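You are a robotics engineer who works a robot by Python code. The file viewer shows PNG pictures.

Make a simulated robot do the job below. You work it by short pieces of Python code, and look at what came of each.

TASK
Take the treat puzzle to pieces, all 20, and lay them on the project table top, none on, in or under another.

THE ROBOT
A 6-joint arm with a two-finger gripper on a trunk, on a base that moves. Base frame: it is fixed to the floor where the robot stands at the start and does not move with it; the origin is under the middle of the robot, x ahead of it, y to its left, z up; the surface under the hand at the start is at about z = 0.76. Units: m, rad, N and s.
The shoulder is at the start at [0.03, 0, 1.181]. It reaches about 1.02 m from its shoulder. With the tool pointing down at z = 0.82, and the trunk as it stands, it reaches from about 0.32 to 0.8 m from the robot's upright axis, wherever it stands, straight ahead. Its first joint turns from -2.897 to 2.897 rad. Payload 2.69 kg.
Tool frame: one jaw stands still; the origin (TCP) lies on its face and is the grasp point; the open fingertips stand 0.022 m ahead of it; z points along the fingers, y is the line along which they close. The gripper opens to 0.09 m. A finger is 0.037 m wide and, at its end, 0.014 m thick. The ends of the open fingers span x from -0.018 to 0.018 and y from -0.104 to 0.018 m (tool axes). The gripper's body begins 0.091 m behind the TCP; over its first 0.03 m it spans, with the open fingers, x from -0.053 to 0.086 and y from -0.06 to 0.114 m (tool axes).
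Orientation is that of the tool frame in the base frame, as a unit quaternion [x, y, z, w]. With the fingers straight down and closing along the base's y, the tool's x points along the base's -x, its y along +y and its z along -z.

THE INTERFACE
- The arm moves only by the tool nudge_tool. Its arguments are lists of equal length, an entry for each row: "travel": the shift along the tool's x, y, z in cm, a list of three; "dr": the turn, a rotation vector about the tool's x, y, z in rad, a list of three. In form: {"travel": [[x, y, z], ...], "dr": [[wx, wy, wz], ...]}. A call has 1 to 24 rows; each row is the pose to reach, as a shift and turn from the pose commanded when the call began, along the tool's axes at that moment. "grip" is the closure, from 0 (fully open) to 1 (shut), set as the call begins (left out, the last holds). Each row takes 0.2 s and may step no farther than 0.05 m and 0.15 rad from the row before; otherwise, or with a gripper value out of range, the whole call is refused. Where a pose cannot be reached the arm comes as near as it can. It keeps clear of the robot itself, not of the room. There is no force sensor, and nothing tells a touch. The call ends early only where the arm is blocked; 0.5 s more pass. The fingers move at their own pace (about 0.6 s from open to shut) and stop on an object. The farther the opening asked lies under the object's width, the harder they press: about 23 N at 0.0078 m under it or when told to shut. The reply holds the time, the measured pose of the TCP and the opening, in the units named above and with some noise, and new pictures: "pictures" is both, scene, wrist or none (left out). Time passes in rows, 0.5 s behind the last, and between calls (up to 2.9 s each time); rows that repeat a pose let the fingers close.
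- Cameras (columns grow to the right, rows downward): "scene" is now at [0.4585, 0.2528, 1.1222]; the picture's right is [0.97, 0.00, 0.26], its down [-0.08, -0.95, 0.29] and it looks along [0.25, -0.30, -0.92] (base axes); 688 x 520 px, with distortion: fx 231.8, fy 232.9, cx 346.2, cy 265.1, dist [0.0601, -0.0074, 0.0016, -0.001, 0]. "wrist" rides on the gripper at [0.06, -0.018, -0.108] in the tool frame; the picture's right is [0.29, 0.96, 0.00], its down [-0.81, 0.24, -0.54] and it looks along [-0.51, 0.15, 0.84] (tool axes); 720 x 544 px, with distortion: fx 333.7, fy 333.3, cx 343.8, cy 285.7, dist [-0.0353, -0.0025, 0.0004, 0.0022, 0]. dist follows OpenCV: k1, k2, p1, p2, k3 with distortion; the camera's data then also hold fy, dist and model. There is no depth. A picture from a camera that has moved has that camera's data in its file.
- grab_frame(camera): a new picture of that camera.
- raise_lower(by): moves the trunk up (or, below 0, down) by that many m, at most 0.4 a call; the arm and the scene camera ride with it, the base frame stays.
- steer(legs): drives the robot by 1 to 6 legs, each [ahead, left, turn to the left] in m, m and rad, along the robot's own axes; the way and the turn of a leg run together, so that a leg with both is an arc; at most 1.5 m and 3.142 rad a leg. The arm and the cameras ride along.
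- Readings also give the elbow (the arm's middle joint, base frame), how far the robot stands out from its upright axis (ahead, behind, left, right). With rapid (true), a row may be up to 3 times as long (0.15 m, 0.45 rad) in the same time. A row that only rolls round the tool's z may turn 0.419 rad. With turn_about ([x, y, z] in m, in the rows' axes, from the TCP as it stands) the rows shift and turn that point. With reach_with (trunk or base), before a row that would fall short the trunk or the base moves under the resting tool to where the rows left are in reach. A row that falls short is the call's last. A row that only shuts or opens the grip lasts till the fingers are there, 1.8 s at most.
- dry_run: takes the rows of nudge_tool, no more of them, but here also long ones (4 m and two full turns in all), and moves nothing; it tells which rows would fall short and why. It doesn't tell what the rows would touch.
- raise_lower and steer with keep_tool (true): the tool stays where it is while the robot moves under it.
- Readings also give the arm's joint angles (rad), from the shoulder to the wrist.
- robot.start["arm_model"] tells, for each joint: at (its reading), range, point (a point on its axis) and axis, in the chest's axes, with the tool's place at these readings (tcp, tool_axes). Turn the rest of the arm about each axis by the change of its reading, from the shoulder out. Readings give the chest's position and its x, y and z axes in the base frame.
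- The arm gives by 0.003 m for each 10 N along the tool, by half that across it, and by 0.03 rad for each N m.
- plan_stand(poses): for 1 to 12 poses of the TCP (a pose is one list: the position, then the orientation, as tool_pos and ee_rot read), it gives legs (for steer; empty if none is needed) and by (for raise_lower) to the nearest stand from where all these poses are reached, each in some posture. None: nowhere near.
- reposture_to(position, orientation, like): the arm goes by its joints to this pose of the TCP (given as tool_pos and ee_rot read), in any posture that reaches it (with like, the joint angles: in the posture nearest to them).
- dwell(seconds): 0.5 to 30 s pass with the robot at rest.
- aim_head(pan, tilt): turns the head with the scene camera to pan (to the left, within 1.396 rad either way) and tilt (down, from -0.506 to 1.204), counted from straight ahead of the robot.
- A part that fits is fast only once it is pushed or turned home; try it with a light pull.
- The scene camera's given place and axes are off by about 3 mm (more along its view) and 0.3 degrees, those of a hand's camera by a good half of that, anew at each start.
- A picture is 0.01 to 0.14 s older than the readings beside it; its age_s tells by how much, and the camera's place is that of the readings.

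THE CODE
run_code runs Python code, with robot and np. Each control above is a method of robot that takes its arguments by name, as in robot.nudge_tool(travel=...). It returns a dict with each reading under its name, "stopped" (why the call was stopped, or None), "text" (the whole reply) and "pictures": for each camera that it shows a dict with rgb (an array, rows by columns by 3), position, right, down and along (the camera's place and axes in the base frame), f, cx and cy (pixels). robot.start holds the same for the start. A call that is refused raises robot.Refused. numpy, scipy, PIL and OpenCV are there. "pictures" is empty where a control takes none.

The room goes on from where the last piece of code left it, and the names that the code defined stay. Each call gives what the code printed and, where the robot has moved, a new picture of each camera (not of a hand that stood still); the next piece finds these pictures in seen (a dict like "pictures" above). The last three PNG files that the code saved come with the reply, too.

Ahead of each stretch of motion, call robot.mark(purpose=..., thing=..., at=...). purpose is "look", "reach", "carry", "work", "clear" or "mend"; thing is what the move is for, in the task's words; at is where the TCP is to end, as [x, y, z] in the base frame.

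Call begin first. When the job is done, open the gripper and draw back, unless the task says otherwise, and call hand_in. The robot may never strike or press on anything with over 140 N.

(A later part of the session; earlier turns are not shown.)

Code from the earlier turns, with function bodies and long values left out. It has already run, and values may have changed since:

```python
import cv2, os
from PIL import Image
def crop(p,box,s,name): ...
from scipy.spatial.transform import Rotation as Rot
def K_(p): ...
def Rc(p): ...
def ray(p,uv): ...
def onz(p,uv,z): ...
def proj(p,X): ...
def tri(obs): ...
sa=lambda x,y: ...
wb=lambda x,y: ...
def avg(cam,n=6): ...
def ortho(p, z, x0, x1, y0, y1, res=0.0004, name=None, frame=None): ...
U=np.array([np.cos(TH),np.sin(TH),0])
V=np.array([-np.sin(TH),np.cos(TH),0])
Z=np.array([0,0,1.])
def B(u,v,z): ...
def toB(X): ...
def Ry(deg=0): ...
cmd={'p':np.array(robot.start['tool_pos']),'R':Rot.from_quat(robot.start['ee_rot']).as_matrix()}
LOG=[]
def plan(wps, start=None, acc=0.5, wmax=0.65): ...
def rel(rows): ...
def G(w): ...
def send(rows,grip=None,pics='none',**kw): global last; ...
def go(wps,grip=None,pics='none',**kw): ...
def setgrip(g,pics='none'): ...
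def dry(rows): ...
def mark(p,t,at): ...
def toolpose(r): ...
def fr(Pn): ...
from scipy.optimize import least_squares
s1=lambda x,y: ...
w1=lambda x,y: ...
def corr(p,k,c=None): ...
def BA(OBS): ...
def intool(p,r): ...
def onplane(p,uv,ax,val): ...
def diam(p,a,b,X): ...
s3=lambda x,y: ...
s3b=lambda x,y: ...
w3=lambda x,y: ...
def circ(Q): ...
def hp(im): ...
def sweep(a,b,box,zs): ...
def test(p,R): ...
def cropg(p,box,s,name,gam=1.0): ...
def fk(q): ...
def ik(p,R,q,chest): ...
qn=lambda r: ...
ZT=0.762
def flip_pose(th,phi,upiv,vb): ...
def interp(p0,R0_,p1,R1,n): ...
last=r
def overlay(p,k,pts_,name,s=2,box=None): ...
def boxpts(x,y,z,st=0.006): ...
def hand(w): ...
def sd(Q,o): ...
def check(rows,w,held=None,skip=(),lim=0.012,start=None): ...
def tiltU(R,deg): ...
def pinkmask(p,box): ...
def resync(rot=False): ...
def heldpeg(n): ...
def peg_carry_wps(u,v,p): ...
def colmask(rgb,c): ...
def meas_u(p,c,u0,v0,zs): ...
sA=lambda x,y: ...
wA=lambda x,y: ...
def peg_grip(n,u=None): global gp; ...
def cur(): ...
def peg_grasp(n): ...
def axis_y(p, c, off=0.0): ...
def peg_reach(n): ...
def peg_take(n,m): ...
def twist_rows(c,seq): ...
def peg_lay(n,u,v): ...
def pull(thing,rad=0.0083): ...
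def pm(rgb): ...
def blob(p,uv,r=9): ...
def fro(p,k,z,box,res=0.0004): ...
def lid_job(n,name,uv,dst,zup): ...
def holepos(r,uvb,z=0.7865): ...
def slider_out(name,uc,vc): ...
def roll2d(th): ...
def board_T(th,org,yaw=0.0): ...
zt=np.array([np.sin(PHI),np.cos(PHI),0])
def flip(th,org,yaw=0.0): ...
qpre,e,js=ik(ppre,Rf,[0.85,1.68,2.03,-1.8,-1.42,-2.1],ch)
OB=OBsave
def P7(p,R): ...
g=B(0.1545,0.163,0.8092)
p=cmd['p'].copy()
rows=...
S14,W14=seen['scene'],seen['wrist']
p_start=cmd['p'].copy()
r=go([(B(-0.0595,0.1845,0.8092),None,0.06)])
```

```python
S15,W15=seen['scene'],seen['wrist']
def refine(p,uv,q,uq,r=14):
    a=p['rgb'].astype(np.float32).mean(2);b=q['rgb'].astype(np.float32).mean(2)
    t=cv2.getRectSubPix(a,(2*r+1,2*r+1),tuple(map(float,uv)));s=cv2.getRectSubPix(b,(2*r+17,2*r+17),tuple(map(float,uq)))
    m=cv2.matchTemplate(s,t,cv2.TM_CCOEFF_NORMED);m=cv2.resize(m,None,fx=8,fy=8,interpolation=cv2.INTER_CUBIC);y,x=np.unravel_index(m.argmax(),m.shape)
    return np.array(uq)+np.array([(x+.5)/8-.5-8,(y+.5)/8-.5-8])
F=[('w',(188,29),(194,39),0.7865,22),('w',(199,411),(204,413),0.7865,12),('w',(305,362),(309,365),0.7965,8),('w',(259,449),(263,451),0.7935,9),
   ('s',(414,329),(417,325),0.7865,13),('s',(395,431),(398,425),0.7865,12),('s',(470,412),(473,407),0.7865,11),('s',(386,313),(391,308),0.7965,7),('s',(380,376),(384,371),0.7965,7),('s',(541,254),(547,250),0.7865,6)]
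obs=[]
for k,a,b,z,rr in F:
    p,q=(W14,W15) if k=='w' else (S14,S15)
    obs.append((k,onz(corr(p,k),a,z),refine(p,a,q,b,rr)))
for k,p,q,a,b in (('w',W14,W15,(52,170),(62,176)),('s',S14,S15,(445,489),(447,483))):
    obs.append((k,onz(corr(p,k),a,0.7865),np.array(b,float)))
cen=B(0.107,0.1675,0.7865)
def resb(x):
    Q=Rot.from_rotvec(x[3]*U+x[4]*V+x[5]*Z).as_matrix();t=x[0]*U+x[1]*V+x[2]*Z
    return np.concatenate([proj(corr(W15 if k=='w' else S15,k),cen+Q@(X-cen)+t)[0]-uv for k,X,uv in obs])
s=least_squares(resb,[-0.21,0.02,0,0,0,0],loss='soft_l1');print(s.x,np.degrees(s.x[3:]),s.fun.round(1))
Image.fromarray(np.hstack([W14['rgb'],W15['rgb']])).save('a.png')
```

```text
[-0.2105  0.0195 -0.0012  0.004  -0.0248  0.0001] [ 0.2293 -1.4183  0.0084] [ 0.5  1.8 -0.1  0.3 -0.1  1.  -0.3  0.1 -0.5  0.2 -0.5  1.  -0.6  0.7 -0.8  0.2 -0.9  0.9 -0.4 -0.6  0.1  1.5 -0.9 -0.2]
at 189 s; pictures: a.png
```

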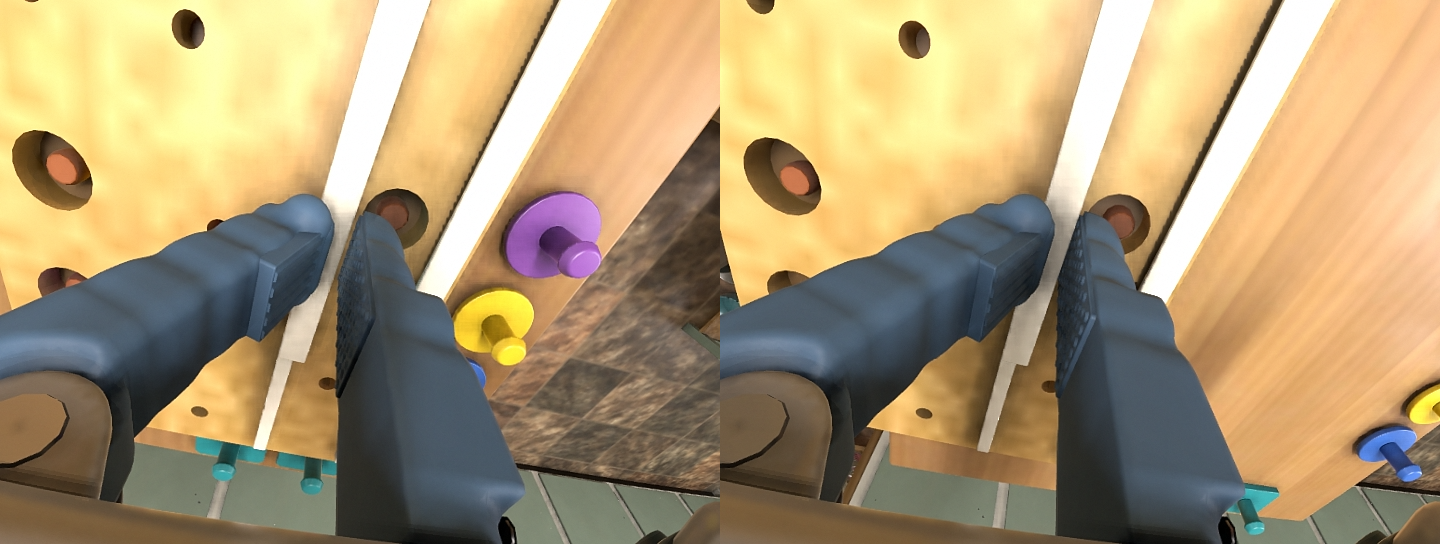

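```python
org=(0.002-0.2105,-0.002+0.0195);print(org)
for k in ('board','railN','railF','railN0','railF0'):OB.pop(k)
OB['board']=('b',(org[0],org[0]+0.21),(org[1],org[1]+0.339),(0.758,0.787))
OB['rails']=('b',(org[0]+0.138,org[0]+0.203),(org[1]+0.006,org[1]+0.335),(0.78,0.798))
OB['under']=('b',(-0.14,0.298),(-0.071,0.94),(0.0,0.72))
pg=np.array([0.010,0.022,0.0])
p0,Rf=flip(0,org);print(toB(p0))
ch=np.array(last['chest position'])
pup=cmd['p']+Z*0.10-U*0.06-V*0.03
qa,e,js=ik(pup,cmd['R'],qn(last),ch);print(qa.round(2),e)
for back,up in ((0.06,0.0),(0.09,0.02),(0.09,0.05)):
    pp=p0-Rf[:,2]*back+Z*up
    qb,e,js=ik(pp,Rf,qpre,ch);print('to',qb.round(2),e)
    path=[(fk(qa+(qb-qa)*t)[0]+ch,fk(qa+(qb-qa)*t)[1]) for t in np.linspace(0,1,21)]
    print(np.array([toB(a) for a,b in path])[::2].T.round(3))
    check(path[1:],0.04,lim=0.04,start=path[0])
```

```text
(-0.2085, 0.0175)
[-0.1985  0.0395  0.762 ]
[-0.34  0.56  2.36 -0.    0.23  2.08] 7.097884403461441e-07
to [ 1.13  1.64  1.97 -2.16 -1.29 -1.96] 6.754668591016378e-05
[[-0.12  -0.069 -0.034 -0.016 -0.014 -0.026 -0.051 -0.086 -0.126 -0.17  -0.217]
 [ 0.154  0.112  0.071  0.036  0.008 -0.012 -0.023 -0.027 -0.025 -0.021 -0.018]
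 [ 0.909  0.874  0.838  0.803  0.77   0.743  0.724  0.717  0.721  0.737  0.762]]
rows 20 close: {('mov', 'rails'): (-0.0031, 4), ('fix', 'rails'): (-0.009, 5), ('mov', 'board'): (-0.0002, 5), ('fix', 'board'): (-0.0145, 6), ('mov', 'table'): (-0.021, 7), ('fix', 'table'): (-0.021, 8), ('mov', 'under'): (-0.0241, 12), ('fix', 'under'): (-0.0356, 14), ('scam', 'rails'): (0.0221, 9), ('body', 'board'): (0.0328, 9), ('body', 'table'): (0.0131, 12), ('scam', 'board'): (0.0137, 10), ('scam', 'table'): (0.0038, 12), ('scam', 'under'): (0.034, 13)}
to [ 1.22  1.58  1.99 -2.25 -1.29 -1.9 ] 2.2412262561911203e-05
[[-0.12  -0.067 -0.031 -0.012 -0.01  -0.023 -0.049 -0.085 -0.128 -0.175 -0.226]
 [ 0.154  0.108  0.065  0.026 -0.005 -0.028 -0.043 -0.049 -0.05  -0.048 -0.046]
 [ 0.909  0.876  0.843  0.81   0.78   0.756  0.74   0.734  0.74   0.757  0.782]]
rows 20 close: {('fix', 'rails'): (-0.009, 6), ('mov', 'rails'): (0.003, 4), ('mov', 'board'): (0.0081, 4), ('fix', 'board'): (-0.0134, 6), ('mov', 'table'): (-0.021, 9), ('fix', 'table'): (-0.021, 9), ('mov', 'under'): (-0.0084, 11), ('fix', 'under'): (-0.0179, 13), ('scam', 'rails'): (0.0381, 9), ('body', 'table'): (0.0338, 11), ('scam', 'board'): (0.0336, 10), ('scam', 'table'): (0.0148, 12)}
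to [ 1.21  1.5   2.07 -2.25 -1.28 -1.9 ] 7.892147129339591e-05
[[-0.12  -0.07  -0.036 -0.018 -0.017 -0.03  -0.056 -0.09  -0.131 -0.177 -0.226]
 [ 0.154  0.108  0.064  0.026 -0.005 -0.026 -0.04  -0.046 -0.047 -0.046 -0.046]
 [ 0.909  0.878  0.847  0.817  0.79   0.769  0.756  0.754  0.764  0.784  0.812]]
rows 20 close: {('mov', 'rails'): (0.007, 4), ('fix', 'rails'): (-0.009, 6), ('mov', 'board'): (0.0119, 5), ('fix', 'board'): (-0.0084, 7), ('mov', 'table'): (-0.021, 11), ('fix', 'table'): (-0.021, 10), ('mov', 'under'): (0.0081, 11), ('fix', 'under'): (0.002, 13), ('scam', 'table'): (0.0334, 13)}
at 189 s; pictures: none, as the robot has not moved
```

```python
for pup in (cmd['p']+Z*0.12+U*0.004,cmd['p']+Z*0.14-V*0.05):
  qa,e,js=ik(pup,cmd['R'],qn(last),ch);print('from',toB(pup),qa.round(2),e)
  for back,up in ((0.10,0.12),(0.10,0.16),(0.12,0.16)):
    pp=p0-Rf[:,2]*back+Z*up
    qb,e,js=ik(pp,Rf,qpre,ch);print(' to',toB(pp),qb.round(2),round(e,4))
    path=[(fk(qa+(qb-qa)*t)[0]+ch,fk(qa+(qb-qa)*t)[1]) for t in np.linspace(0,1,21)]
    Pp=np.array([a for a,b in path]);d=(pp-pup)/np.linalg.norm(pp-pup)
    print('  min z',Pp[:,2].min().round(3),'off line',np.linalg.norm(np.cross(Pp-pup,d),axis=1).max().round(3))
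    check(path[1:],0.04,lim=0.07,start=path[0])
```

```text
from [-0.0555  0.1845  0.9292] [-0.33  0.59  2.15 -0.    0.4   2.07] 4.888098641380064e-06
 to [-0.2294 -0.0556  0.882 ] [ 1.24  1.32  2.22 -2.28 -1.3  -1.87] 0.0
  min z 0.784 off line 0.219
rows 20 close: {('mov', 'rails'): (0.0326, 4), ('fix', 'rails'): (0.03, 6), ('mov', 'board'): (0.0401, 4), ('fix', 'board'): (0.0269, 6), ('mov', 'table'): (0.0075, 12), ('fix', 'table'): (-0.006, 11), ('fix', 'Lp_second slider'): (0.0566, 7), ('mov', 'L_second slider'): (0.0601, 7), ('mov', 'Lp_second slider'): (0.0416, 8), ('fix', 'L_second slider'): (0.0659, 6), ('mov', 'under'): (0.0425, 11), ('fix', 'under'): (0.0328, 12), ('scam', 'rails'): (0.068, 9), ('scam', 'table'): (0.0625, 12)}
 to [-0.2294 -0.0556  0.922 ] [ 1.24  1.22  2.3  -2.29 -1.31 -1.85] 0.0
  min z 0.809 off line 0.217
rows 20 close: {('mov', 'rails'): (0.0399, 4), ('fix', 'rails'): (0.0334, 6), ('mov', 'board'): (0.048, 4), ('fix', 'board'): (0.0338, 7), ('mov', 'table'): (0.0264, 11), ('fix', 'table'): (0.0171, 11), ('mov', 'L_second slider'): (0.0651, 7), ('mov', 'Lp_second slider'): (0.053, 8), ('fix', 'Lp_second slider'): (0.0691, 7), ('mov', 'under'): (0.0647, 10), ('fix', 'under'): (0.0591, 11)}
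 to [-0.2356 -0.0746  0.922 ] [ 1.29  1.21  2.27 -2.34 -1.33 -1.81] 0.0
  min z 0.814 off line 0.224
rows 20 close: {('mov', 'rails'): (0.0441, 4), ('fix', 'rails'): (0.0438, 6), ('mov', 'board'): (0.0519, 4), ('fix', 'board'): (0.044, 6), ('mov', 'table'): (0.0384, 10), ('fix', 'table'): (0.022, 11), ('mov', 'L_second slider'): (0.0626, 7), ('fix', 'L_second slider'): (0.0661, 7), ('mov', 'Lp_second slider'): (0.0556, 8), ('fix', 'Lp_second slider'): (0.0664, 7), ('fix', 'under'): (0.0636, 11)}
from [-0.0595  0.1345  0.9492] [-0.22  0.51  2.23 -0.    0.41  1.97] 1.0784864254016377e-05
 to [-0.2294 -0.0556  0.882 ] [ 1.24  1.32  2.22 -2.28 -1.3  -1.87] 0.0
  min z 0.794 off line 0.21
rows 20 close: {('mov', 'rails'): (0.0661, 3), ('fix', 'rails'): (0.0495, 5), ('fix', 'board'): (0.0525, 6), ('mov', 'table'): (0.0235, 13), ('fix', 'table'): (0.0062, 13), ('mov', 'Lp_second slider'): (0.068, 9), ('fix', 'under'): (0.0439, 12), ('mov', 'under'): (0.0591, 12)}
 to [-0.2294 -0.0556  0.922 ] [ 1.24  1.22  2.3  -2.29 -1.31 -1.85] 0.0
  min z 0.82 off line 0.207
rows 20 close: {('fix', 'rails'): (0.0566, 5), ('fix', 'board'): (0.0611, 6), ('mov', 'table'): (0.044, 12), ('fix', 'table'): (0.028, 12), ('fix', 'under'): (0.0696, 12)}
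 to [-0.2356 -0.0746  0.922 ] [ 1.29  1.21  2.27 -2.34 -1.33 -1.81] 0.0
  min z 0.825 off line 0.213
rows 20 close: {('fix', 'rails'): (0.064, 5), ('fix', 'board'): (0.0681, 6), ('mov', 'table'): (0.0564, 12), ('fix', 'table'): (0.0374, 12)}
at 189 s; pictures: none, as the robot has not moved
```

```python
best=[]
for so in [(0.0,0,0.12),(0.0,-0.06,0.14),(0.0,-0.12,0.14),(0.04,-0.10,0.14),(-0.03,-0.12,0.16),(0.0,-0.12,0.18)]:
  pup=cmd['p']+so[0]*U+so[1]*V+so[2]*Z
  qa,e,js=ik(pup,cmd['R'],qn(last),ch)
  for back,up,pit in [(b,u_,pt_) for b in (0.06,0.10) for u_ in (0.08,0.12,0.16,0.2) for pt_ in (0,25,45)]:
    Rb=Rf@Rot.from_rotvec([-np.radians(pit),0,0]).as_matrix()
    pp=p0-Rf[:,2]*back+Z*up
    qb,e,js=ik(pp,Rb,qpre,ch)
    if e>1e-3 or qb[4]>-0.3:continue
    Pp=np.array([fk(qa+(qb-qa)*t)[0]+ch for t in np.linspace(0,1,16)]);d=(pp-pup)/np.linalg.norm(pp-pup)
    off=np.linalg.norm(np.cross(Pp-pup,d),axis=1).max();sink=min(pp[2],pup[2])-Pp[:,2].min()
    L=np.linalg.norm(so)+np.linalg.norm(np.diff(Pp,axis=0),axis=1).sum()+np.hypot(back,up)
    best.append((round(L,3),so,back,up,pit,round(off,3),round(sink,3),round(Pp[:,2].min(),3),qb.round(2),round(Rb[2,2],2)))
for b in sorted([b for b in best if b[5]<0.19 and b[6]<0.045 and b[7]>0.85],key=lambda b:b[0])[:8]:print(b)
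print(len(best),min(b[6] for b in best),min(b[5] for b in best))
```

```text
96 0.017 0.118
at 189 s; pictures: none, as the robot has not moved
```

```python
for b in sorted(best,key=lambda b:max(b[5]/0.19,b[6]/0.045,1+(0.85-b[7])*10))[:12]:print(b)
```

```text
(np.float64(0.768), (-0.03, -0.12, 0.16), 0.1, 0.12, 25, np.float64(0.156), np.float64(0.045), np.float64(0.837), array([ 1.18,  1.05,  2.45, -2.09, -0.93, -1.91]), np.float64(-0.42))
(np.float64(0.838), (0.0, -0.12, 0.18), 0.1, 0.12, 25, np.float64(0.176), np.float64(0.049), np.float64(0.833), array([ 1.18,  1.05,  2.45, -2.09, -0.93, -1.91]), np.float64(-0.42))
(np.float64(0.861), (0.0, 0, 0.12), 0.1, 0.2, 25, np.float64(0.191), np.float64(0.053), np.float64(0.876), array([ 1.18,  0.79,  2.56, -2.18, -1.01, -1.76]), np.float64(-0.42))
(np.float64(0.716), (-0.03, -0.12, 0.16), 0.06, 0.12, 25, np.float64(0.146), np.float64(0.05), np.float64(0.832), array([ 1.06,  1.08,  2.5 , -1.91, -0.94, -2.02]), np.float64(-0.42))
(np.float64(0.765), (0.0, -0.12, 0.14), 0.1, 0.12, 25, np.float64(0.162), np.float64(0.054), np.float64(0.828), array([ 1.18,  1.05,  2.45, -2.09, -0.93, -1.91]), np.float64(-0.42))
(np.float64(0.786), (0.0, -0.12, 0.18), 0.06, 0.12, 25, np.float64(0.166), np.float64(0.054), np.float64(0.828), array([ 1.06,  1.08,  2.5 , -1.91, -0.94, -2.02]), np.float64(-0.42))
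(np.float64(0.788), (-0.03, -0.12, 0.16), 0.1, 0.16, 25, np.float64(0.158), np.float64(0.055), np.float64(0.867), array([ 1.18,  0.93,  2.51, -2.13, -0.96, -1.84]), np.float64(-0.42))
(np.float64(0.694), (-0.03, -0.12, 0.16), 0.1, 0.08, 45, np.float64(0.118), np.float64(0.017), np.float64(0.825), array([ 1.03,  0.99,  2.55, -1.67, -0.65, -2.16]), np.float64(-0.71))
(np.float64(0.857), (0.0, -0.12, 0.18), 0.1, 0.16, 25, np.float64(0.177), np.float64(0.057), np.float64(0.865), array([ 1.18,  0.93,  2.51, -2.13, -0.96, -1.84]), np.float64(-0.42))
(np.float64(0.762), (0.0, -0.12, 0.18), 0.1, 0.08, 45, np.float64(0.137), np.float64(0.019), np.float64(0.823), array([ 1.03,  0.99,  2.55, -1.67, -0.65, -2.16]), np.float64(-0.71))
(np.float64(0.782), (0.0, -0.06, 0.14), 0.1, 0.12, 25, np.float64(0.173), np.float64(0.058), np.float64(0.824), array([ 1.18,  1.05,  2.45, -2.09, -0.93, -1.91]), np.float64(-0.42))
(np.float64(0.691), (0.0, -0.12, 0.14), 0.1, 0.08, 45, np.float64(0.125), np.float64(0.023), np.float64(0.819), array([ 1.03,  0.99,  2.55, -1.67, -0.65, -2.16]), np.float64(-0.71))
at 189 s; pictures: none, as the robot has not moved
```

```python
mark('clear','board',cmd['p']+Z*0.16-U*0.03-V*0.11)
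p_end=cmd['p'].copy()
r=send([(p_end+U*0.002+Z*0.002,cmd['R']),(p_end+U*0.003+Z*0.008,cmd['R'])],grip=G(0.042))
S16,W16=robot.grab_frame(camera='scene')['pictures']['scene'],robot.grab_frame(camera='wrist')['pictures']['wrist']
x=s.x;Q=Rot.from_rotvec(x[3]*U+x[4]*V+x[5]*Z).as_matrix();t=x[0]*U+x[1]*V+x[2]*Z
pp_=[cen+Q@(X-cen)+t for k,X,uv in obs]
overlay(W16,'w',pp_,'a.png',2);overlay(S16,'s',pp_,'b.png',2)
```

```text
t 190.2 rows 2 B [-0.056   0.1844  0.8161] err mm [ 0.5 -0.2 -1.1] rot [-0.001  0.002  0.005] w 0.0419 stop None
at 190 s; pictures: scene, wrist, a.png, b.png
```

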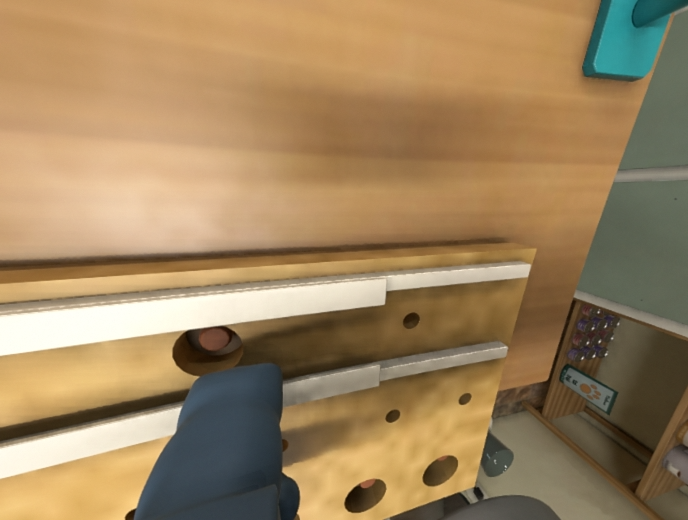

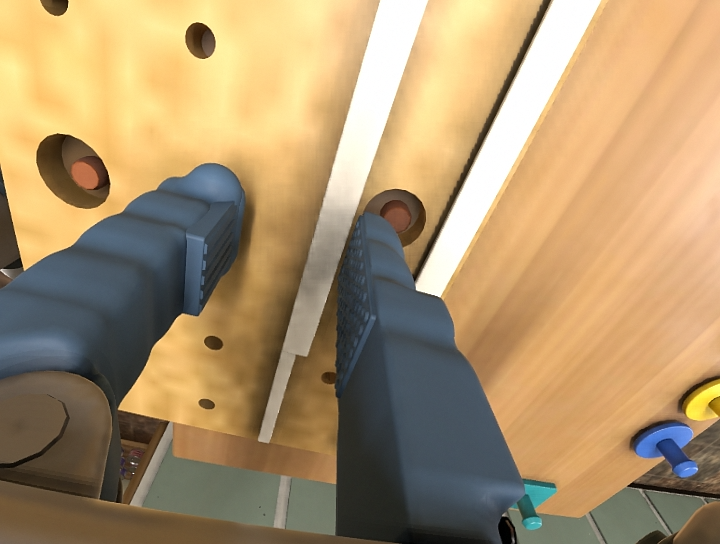

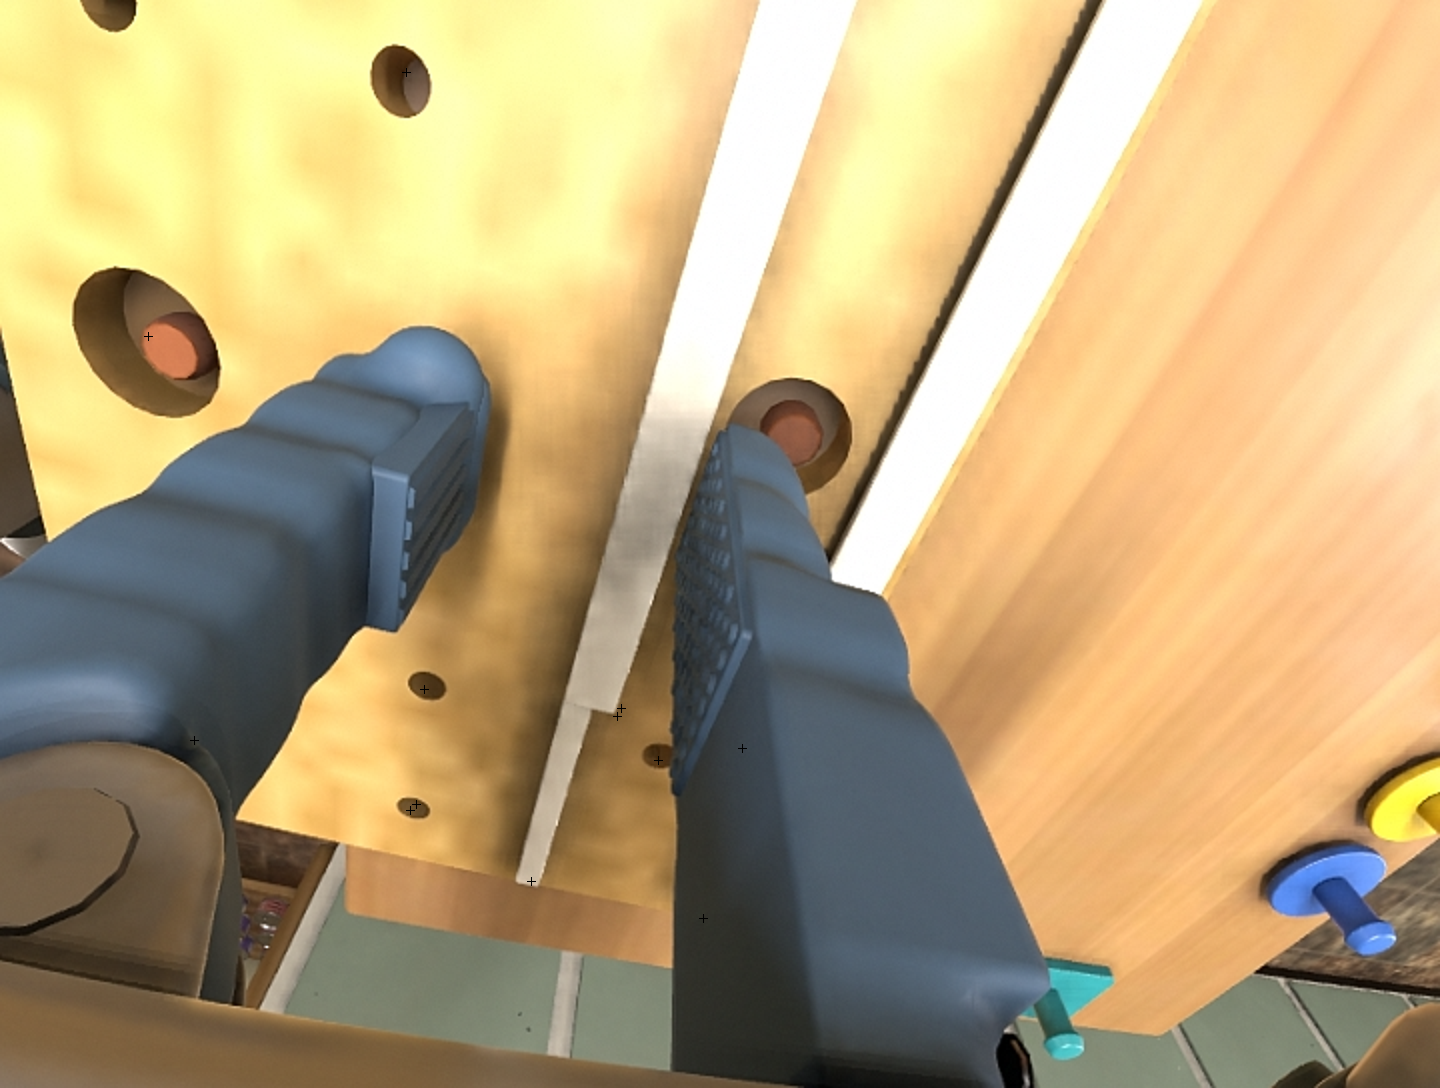

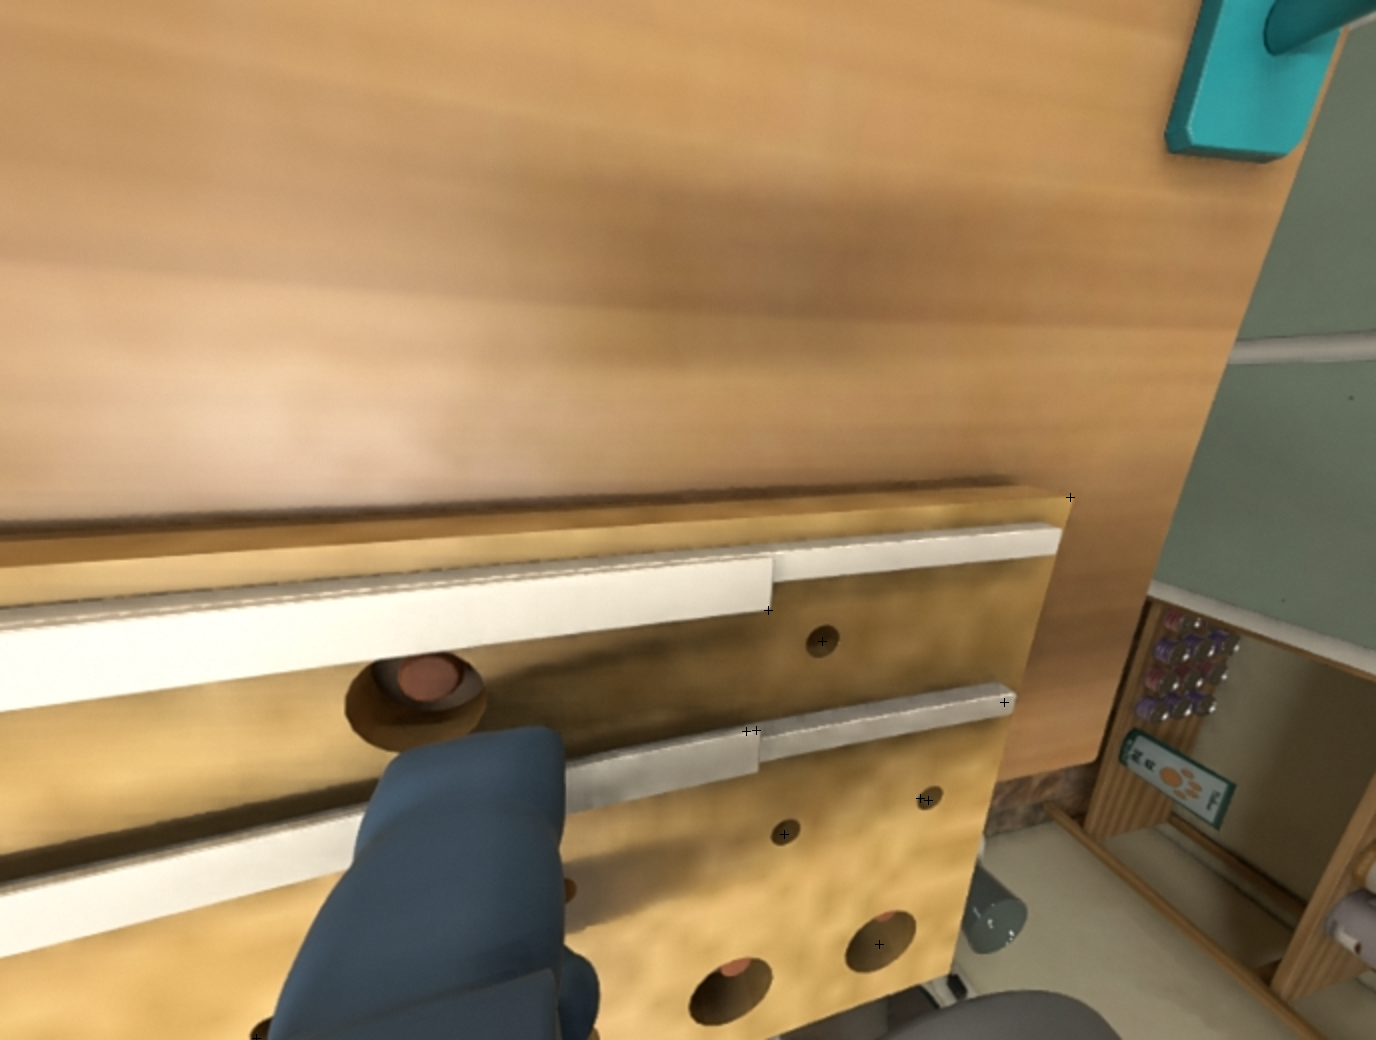

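```python
pup=p_end-0.03*U-0.11*V+0.165*Z
Rb=Rf@Rot.from_rotvec([-np.radians(28),0,0]).as_matrix();pp=p0-Rf[:,2]*0.10+Z*0.115
qa,e,js=ik(pup,cmd['R'],qn(last),ch);qb,e2,js=ik(pp,Rb,qpre,ch);print(qa.round(2),qb.round(2),e,e2)
path=[(fk(qa+(qb-qa)*t)[0]+ch,fk(qa+(qb-qa)*t)[1]) for t in np.linspace(0,1,21)]
res=check(path[1:],0.042,lim=0.07,start=path[0]);assert min([v[0] for v in res.values()]+[1])>0.03
mark('reach','board',p0)
r=go([(cmd['p']+Z*0.06,None,0.15,0.04),(pup,None,0.23)])
like=list(map(float,np.insert(qb,2,0.0)))
try:
    r=robot.reposture_to(position=P7(pp,Rb)[:3],orientation=P7(pp,Rb)[3:],like=like);last=r;LOG.append(r);print(r['text'])
    cmd['p'],cmd['R']=pp.copy(),Rb.copy()
except robot.Refused as ex: print('refused',ex)
```

```text
[-0.1   0.38  2.36 -0.    0.4   1.85] [ 1.17  1.04  2.46 -2.05 -0.88 -1.93] 4.66119419205239e-05 1.2614065026538815e-06
rows 20 close: {('fix', 'table'): (0.0571, 14), ('mov', 'table'): (0.0688, 14)}
t 192.2 rows 7 B [-0.0886  0.073   0.9741] err mm [ 0.7 -1.6 -0.1] rot [0.002 0.001 0.005] w 0.0419 stop None
time_s: 197.6
tool_pos: [0.3013, -0.0765, 0.8777]
ee_rot: [0.831, -0.206, 0.122, -0.502]
grip_width: 0.0419
joint angles: [1.159, 1.037, 0.0, 2.466, -2.042, -0.887, -1.932]
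elbow: [0.2382, -0.3493, 1.3543]
trunk travel left (down, up): [-0.25, 0.29]
robot x, y, heading: [0.0608, -0.0104, -0.003]
stands out: [0.275, 0.27, 0.27, 0.423]
chest position: [0.0631, -0.0131, 1.1809]
chest axes: [[1.0, 0.0, -0.0015], [0.0, 1.0, 0.002], [0.0015, -0.002, 1.0]]
head pan, tilt: [-0.265, 0.305]
at 198 s; pictures: scene, wrist
```

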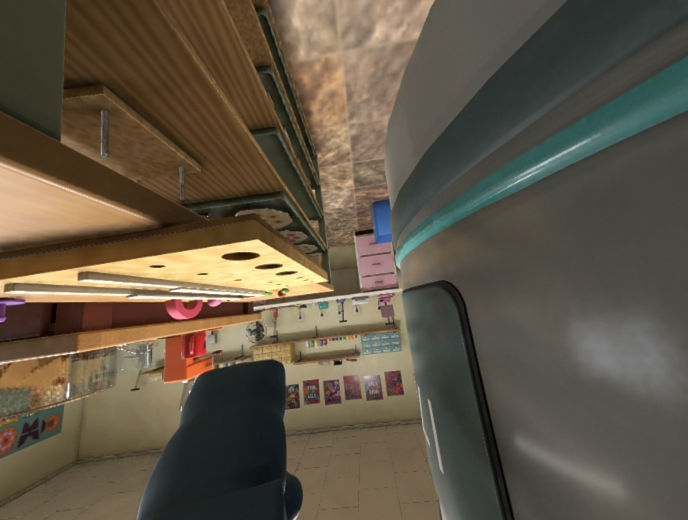

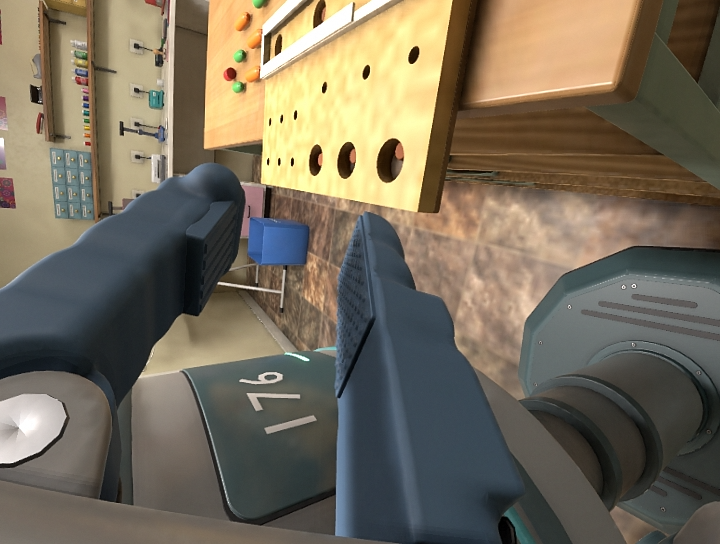

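```python
S17,W17=seen['scene'],seen['wrist'];S17c,W17c=corr(S17,'s'),corr(W17,'w')
cropg(S17,(0,0,400,340),3,'a.png',0.7);cropg(W17,(250,0,720,260),3,'b.png',0.7)
print('err',cur()-cmd['p'],Rot.from_matrix(toolpose(last)[1]@cmd['R'].T).as_rotvec())
pre=p0-Rf[:,2]*0.055-Z*0.008
rows=plan([(p0-Rf[:,2]*0.085-Z*0.004,Rf,0.15,0.025),(pre,None,0.08)]);check(rows,0.042,lim=0.02)
dry(rows+[flip(th,org) for th in (0,20,40,60,80,100,120,135,145,155)])
```

```text
err [ 0.0018 -0.0001  0.0007] [0.0052 0.0019 0.001 ]
rows 8 close: {('fix', 'board'): (0.0102, 7), ('mov', 'board'): (0.0121, 7)}
every row is in reach
at 198 s; pictures: scene, wrist, a.png, b.png
```

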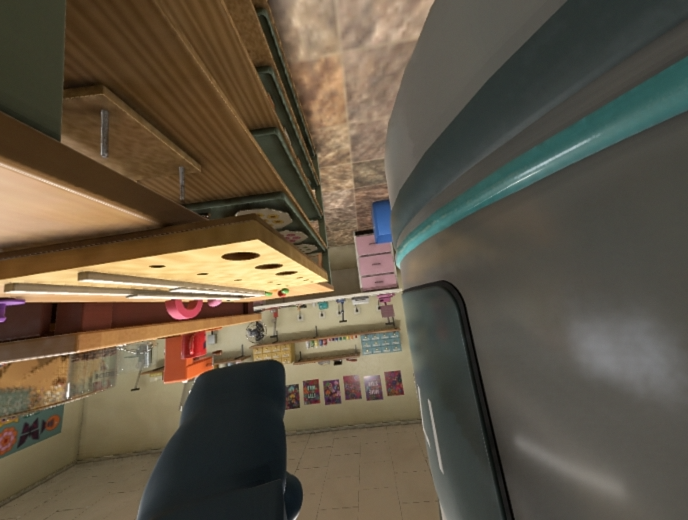

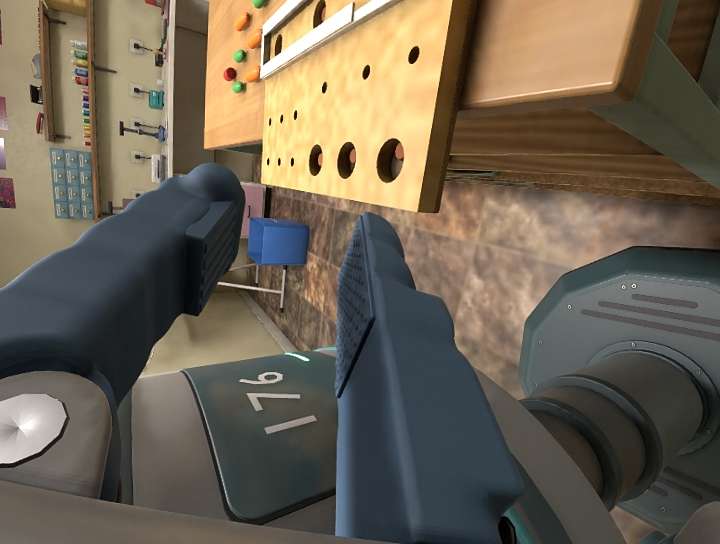

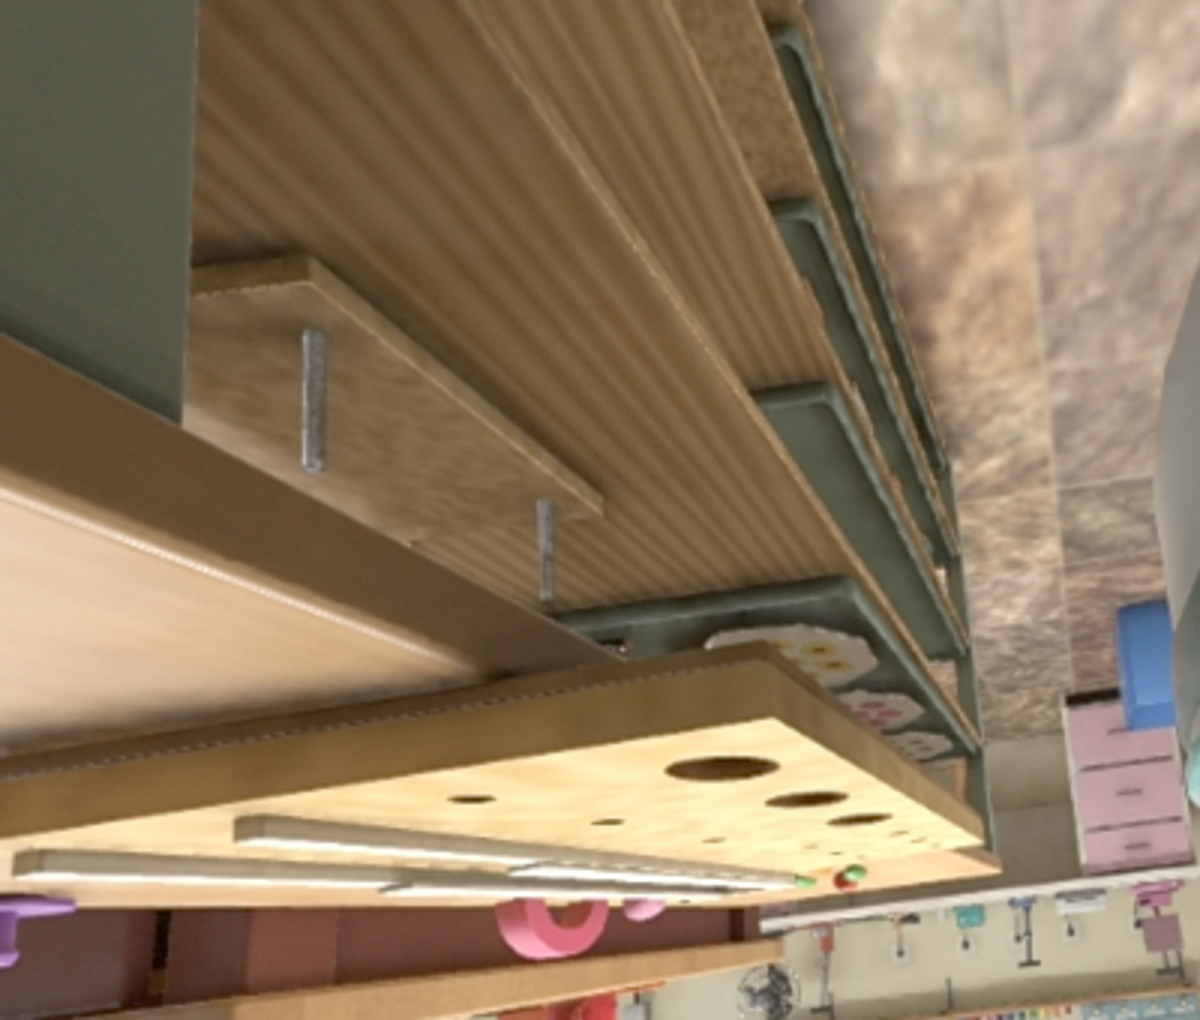

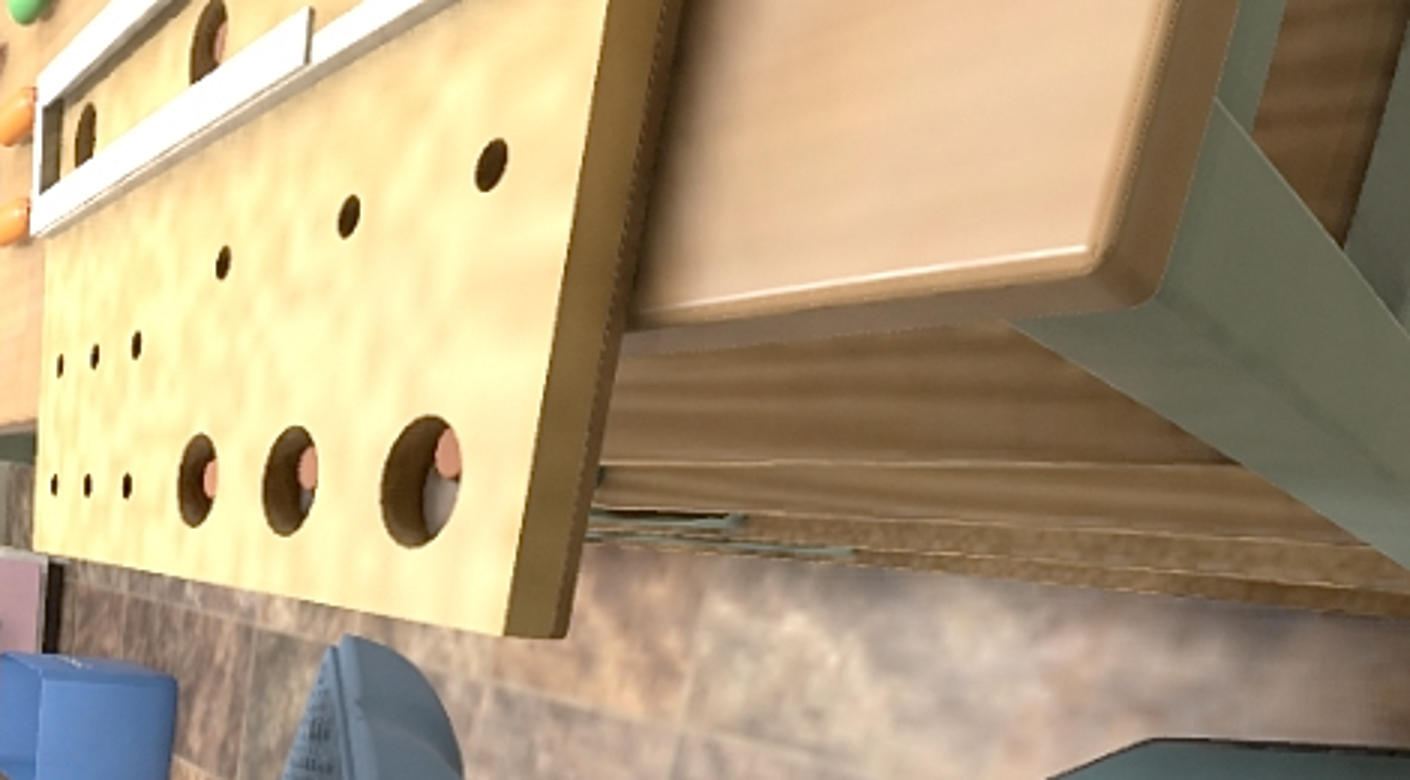

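```python
sA=lambda x,y:((x+.5)/3-.5,(y+.5)/3-.5);wA=lambda x,y:(250+(x+.5)/3-.5,(y+.5)/3-.5)
for n,a,b in [('cNR',(775,717),(503,634)),('cNL',(982,845),(34,549)),('blue well',(722,768),(422,481)),('wand hole',(471,799),(491,165)),('cNR bottom',(765,642),(566,636))]:
    X,e=tri([(S17c,sA(*a)),(W17c,wA(*b))]);print(n,toB(X),e)
print('table corner',toB(onz(W17c,wA(1092,262),ZT)))
r=send(rows)
```

```text
cNR [-0.2101  0.0206  0.7772] [1.1, 1.1]
cNL [-0.2119  0.3563  0.7815] [1.0, 1.0]
blue well [-0.1767  0.0573  0.779 ] [0.9, 0.9]
wand hole [-0.108   0.0475  0.7813] [0.4, 0.4]
cNR bottom [-0.2088  0.0206  0.7567] [1.1, 1.1]
table corner [-0.1397 -0.0737  0.762 ]
t 199.8 rows 8 B [-0.2155 -0.0115  0.7534] err mm [ 0.2  1.3 -0.6] rot [ 0.005  0.002 -0.001] w 0.0419 stop None
at 200 s; pictures: scene, wrist
```

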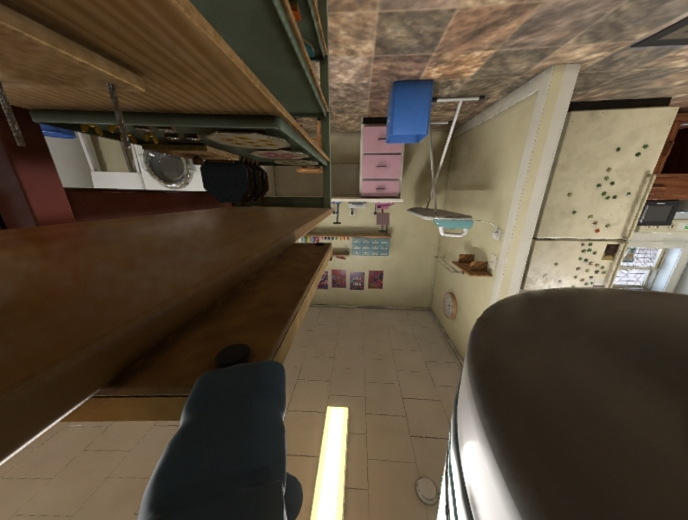

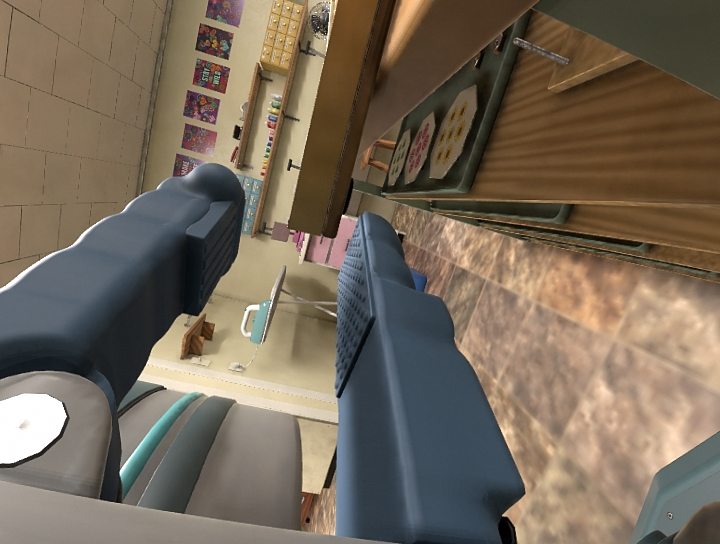

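```python
S18,_=avg('scene',4);W18,_=avg('wrist',4);S18c,W18c=corr(S18,'s'),corr(W18,'w')
cropg(S18,(60,220,360,440),5,'a.png',0.5);cropg(W18,(260,80,400,260),7,'b.png',0.6)
```

```text
at 200 s; pictures: a.png, b.png
```

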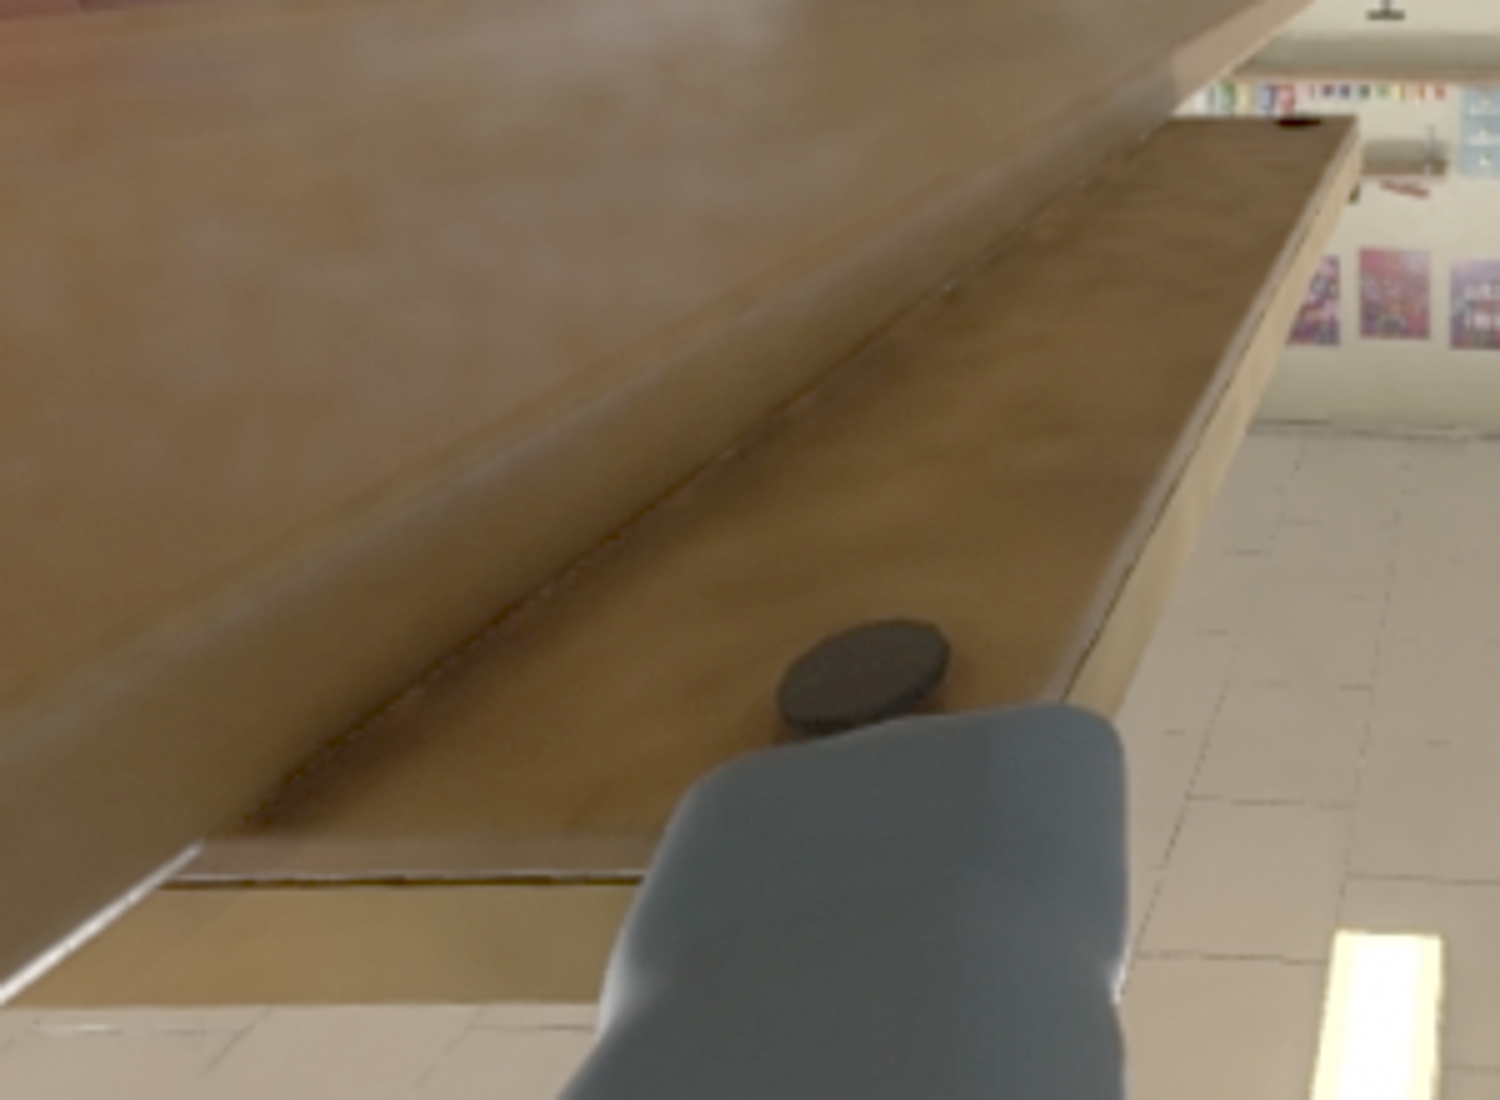

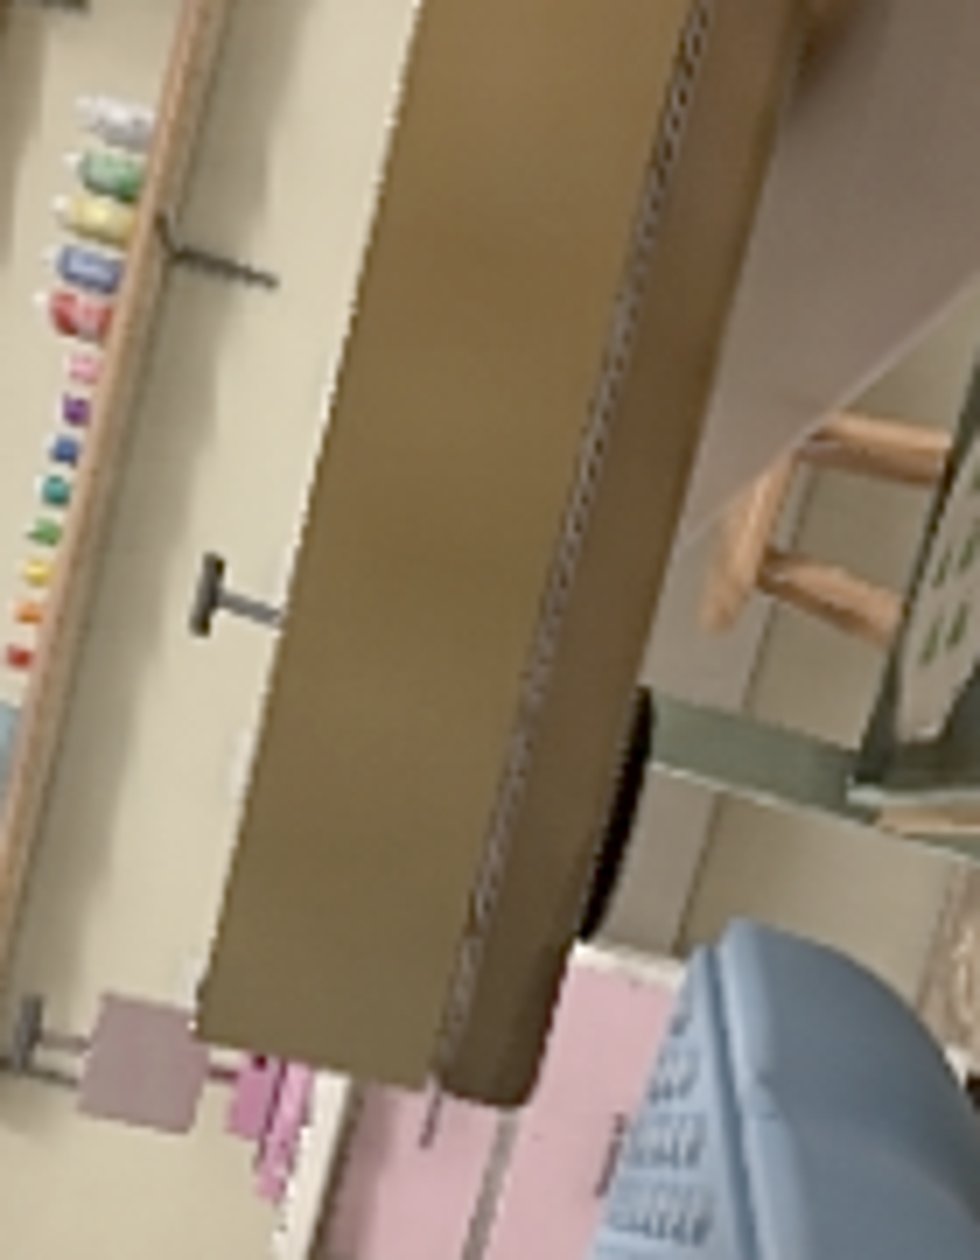

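```python
sA=lambda x,y:(60+(x+.5)/5-.5,220+(y+.5)/5-.5);wA=lambda x,y:(260+(x+.5)/7-.5,80+(y+.5)/7-.5)
def onv(p,uv,v):
    o,d=ray(p,uv);return toB(o+d*(v-toB(o)[1])/(d@V))
print('wrist cam',toB(W18c['position']),'scene cam',toB(S18c['position']))
X,e=tri([(W18c,wA(196,1033)),(W17c,(250+503.5/3-.5,634.5/3-.5)),(S17c,(775.5/3-.5,717.5/3-.5))]);print('top corner',toB(X),e)
vb=0.0185
for n,q in [('top corner',(196,1033)),('plate corner',(433,1088)),('bottom corner',(530,1100)),('top far',(419,0)),('bottom far',(800,30))]:print(n,onv(W18c,wA(*q),vb))
X,e=tri([(W18c,wA(622,815)),(S18c,sA(862,668))]);print('foot',toB(X),e)
for z in (0.757,0.759):
    Q=np.array([toB(onz(S18c,sA(*q),z)) for q in [(778,690),(810,650),(870,622),(925,622),(949,652),(900,700),(830,720)]]);print(z,circ(Q),'far foot',toB(onz(S18c,sA(1298,120),z)))
for z in (0.760,0.762): print(z,'edge',[toB(onz(S18c,sA(*q),z))[:2] for q in [(300,835),(640,835),(1060,690),(1352,118)]])
```

```text
wrist cam [-0.1928 -0.1325  0.7725] scene cam [-0.2622 -0.076   0.6668]
top corner [-0.2101  0.0185  0.7792] [1.5, 1.2, 1.9]
top corner [-0.2092  0.0185  0.7805]
plate corner [-0.2087  0.0185  0.7651]
bottom corner [-0.2078  0.0185  0.7589]
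top far [-0.1479  0.0185  0.7823]
bottom far [-0.1428  0.0185  0.7605]
foot [-0.1896  0.0371  0.757 ] [1.3, 1.3]
0.757 (array([-0.1915,  0.0367]), np.float64(0.008649693485086778)) far foot [-0.1941  0.3333  0.757 ]
0.759 (array([-0.19  ,  0.0392]), np.float64(0.00884145673673294)) far foot [-0.1926  0.3424  0.759 ]
0.76 edge [array([-0.1475,  0.0154]), array([-0.1801,  0.0156]), array([-0.2137,  0.037 ]), array([-0.2115,  0.3521])]
0.762 edge [array([-0.1451,  0.0173]), array([-0.1783,  0.0176]), array([-0.2126,  0.0394]), array([-0.2104,  0.3612])]
at 200 s; pictures: none, as the robot has not moved
```

```python
HULL=np.array([[0.200,0],[0.208,0.0025],[0.210,0.0085],[0.210,0.0241],[0.203,0.0345]])
def roll2d(th):
    def R2(a):return np.array([[np.cos(a),np.sin(a)],[-np.sin(a),np.cos(a)]])
    th=np.radians(th);piv=HULL[0].copy();i=0
    while i<len(HULL)-1:
        d=HULL[i+1]-HULL[i];a=np.arctan2(d[1],d[0])
        if th<=a:break
        piv=piv+[np.linalg.norm(d),0];i+=1
    R=R2(th);return R,piv-R@HULL[i]
org=(-0.2095,0.0185);pg=np.array([0.0165,0.019,0])-0.007*zt
p0,Rf=flip(-1.2,org);print(toB(p0))
low=p0.copy();low[2]=0.7535;g=p0.copy();g[2]=0.7578
rows=plan([(low,Rf,0.06,0.002),(g,None,0.02)]);check(rows,0.042,lim=0.012,skip=('board',))
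mark('reach','board',g);r=send(rows,pics='both')
Image.fromarray(np.hstack([r['pictures']['scene']['rgb'][:520],r['pictures']['wrist']['rgb'][:520]])).save('a.png')
print(r['chest axes'][2])
```

```text
[-0.1951  0.0308  0.7581]
rows 6 close: {('body', 'table'): (0.0113, 5), ('body', 'under'): (0.0113, 5)}
t 201.3 rows 6 B [-0.1964  0.0314  0.7564] err mm [-1.1  0.7 -1.4] rot [-0.001  0.003  0.003] w 0.0419 stop None
[0.0022, -0.0019, 1.0]
at 201 s; pictures: scene, wrist, a.png
```

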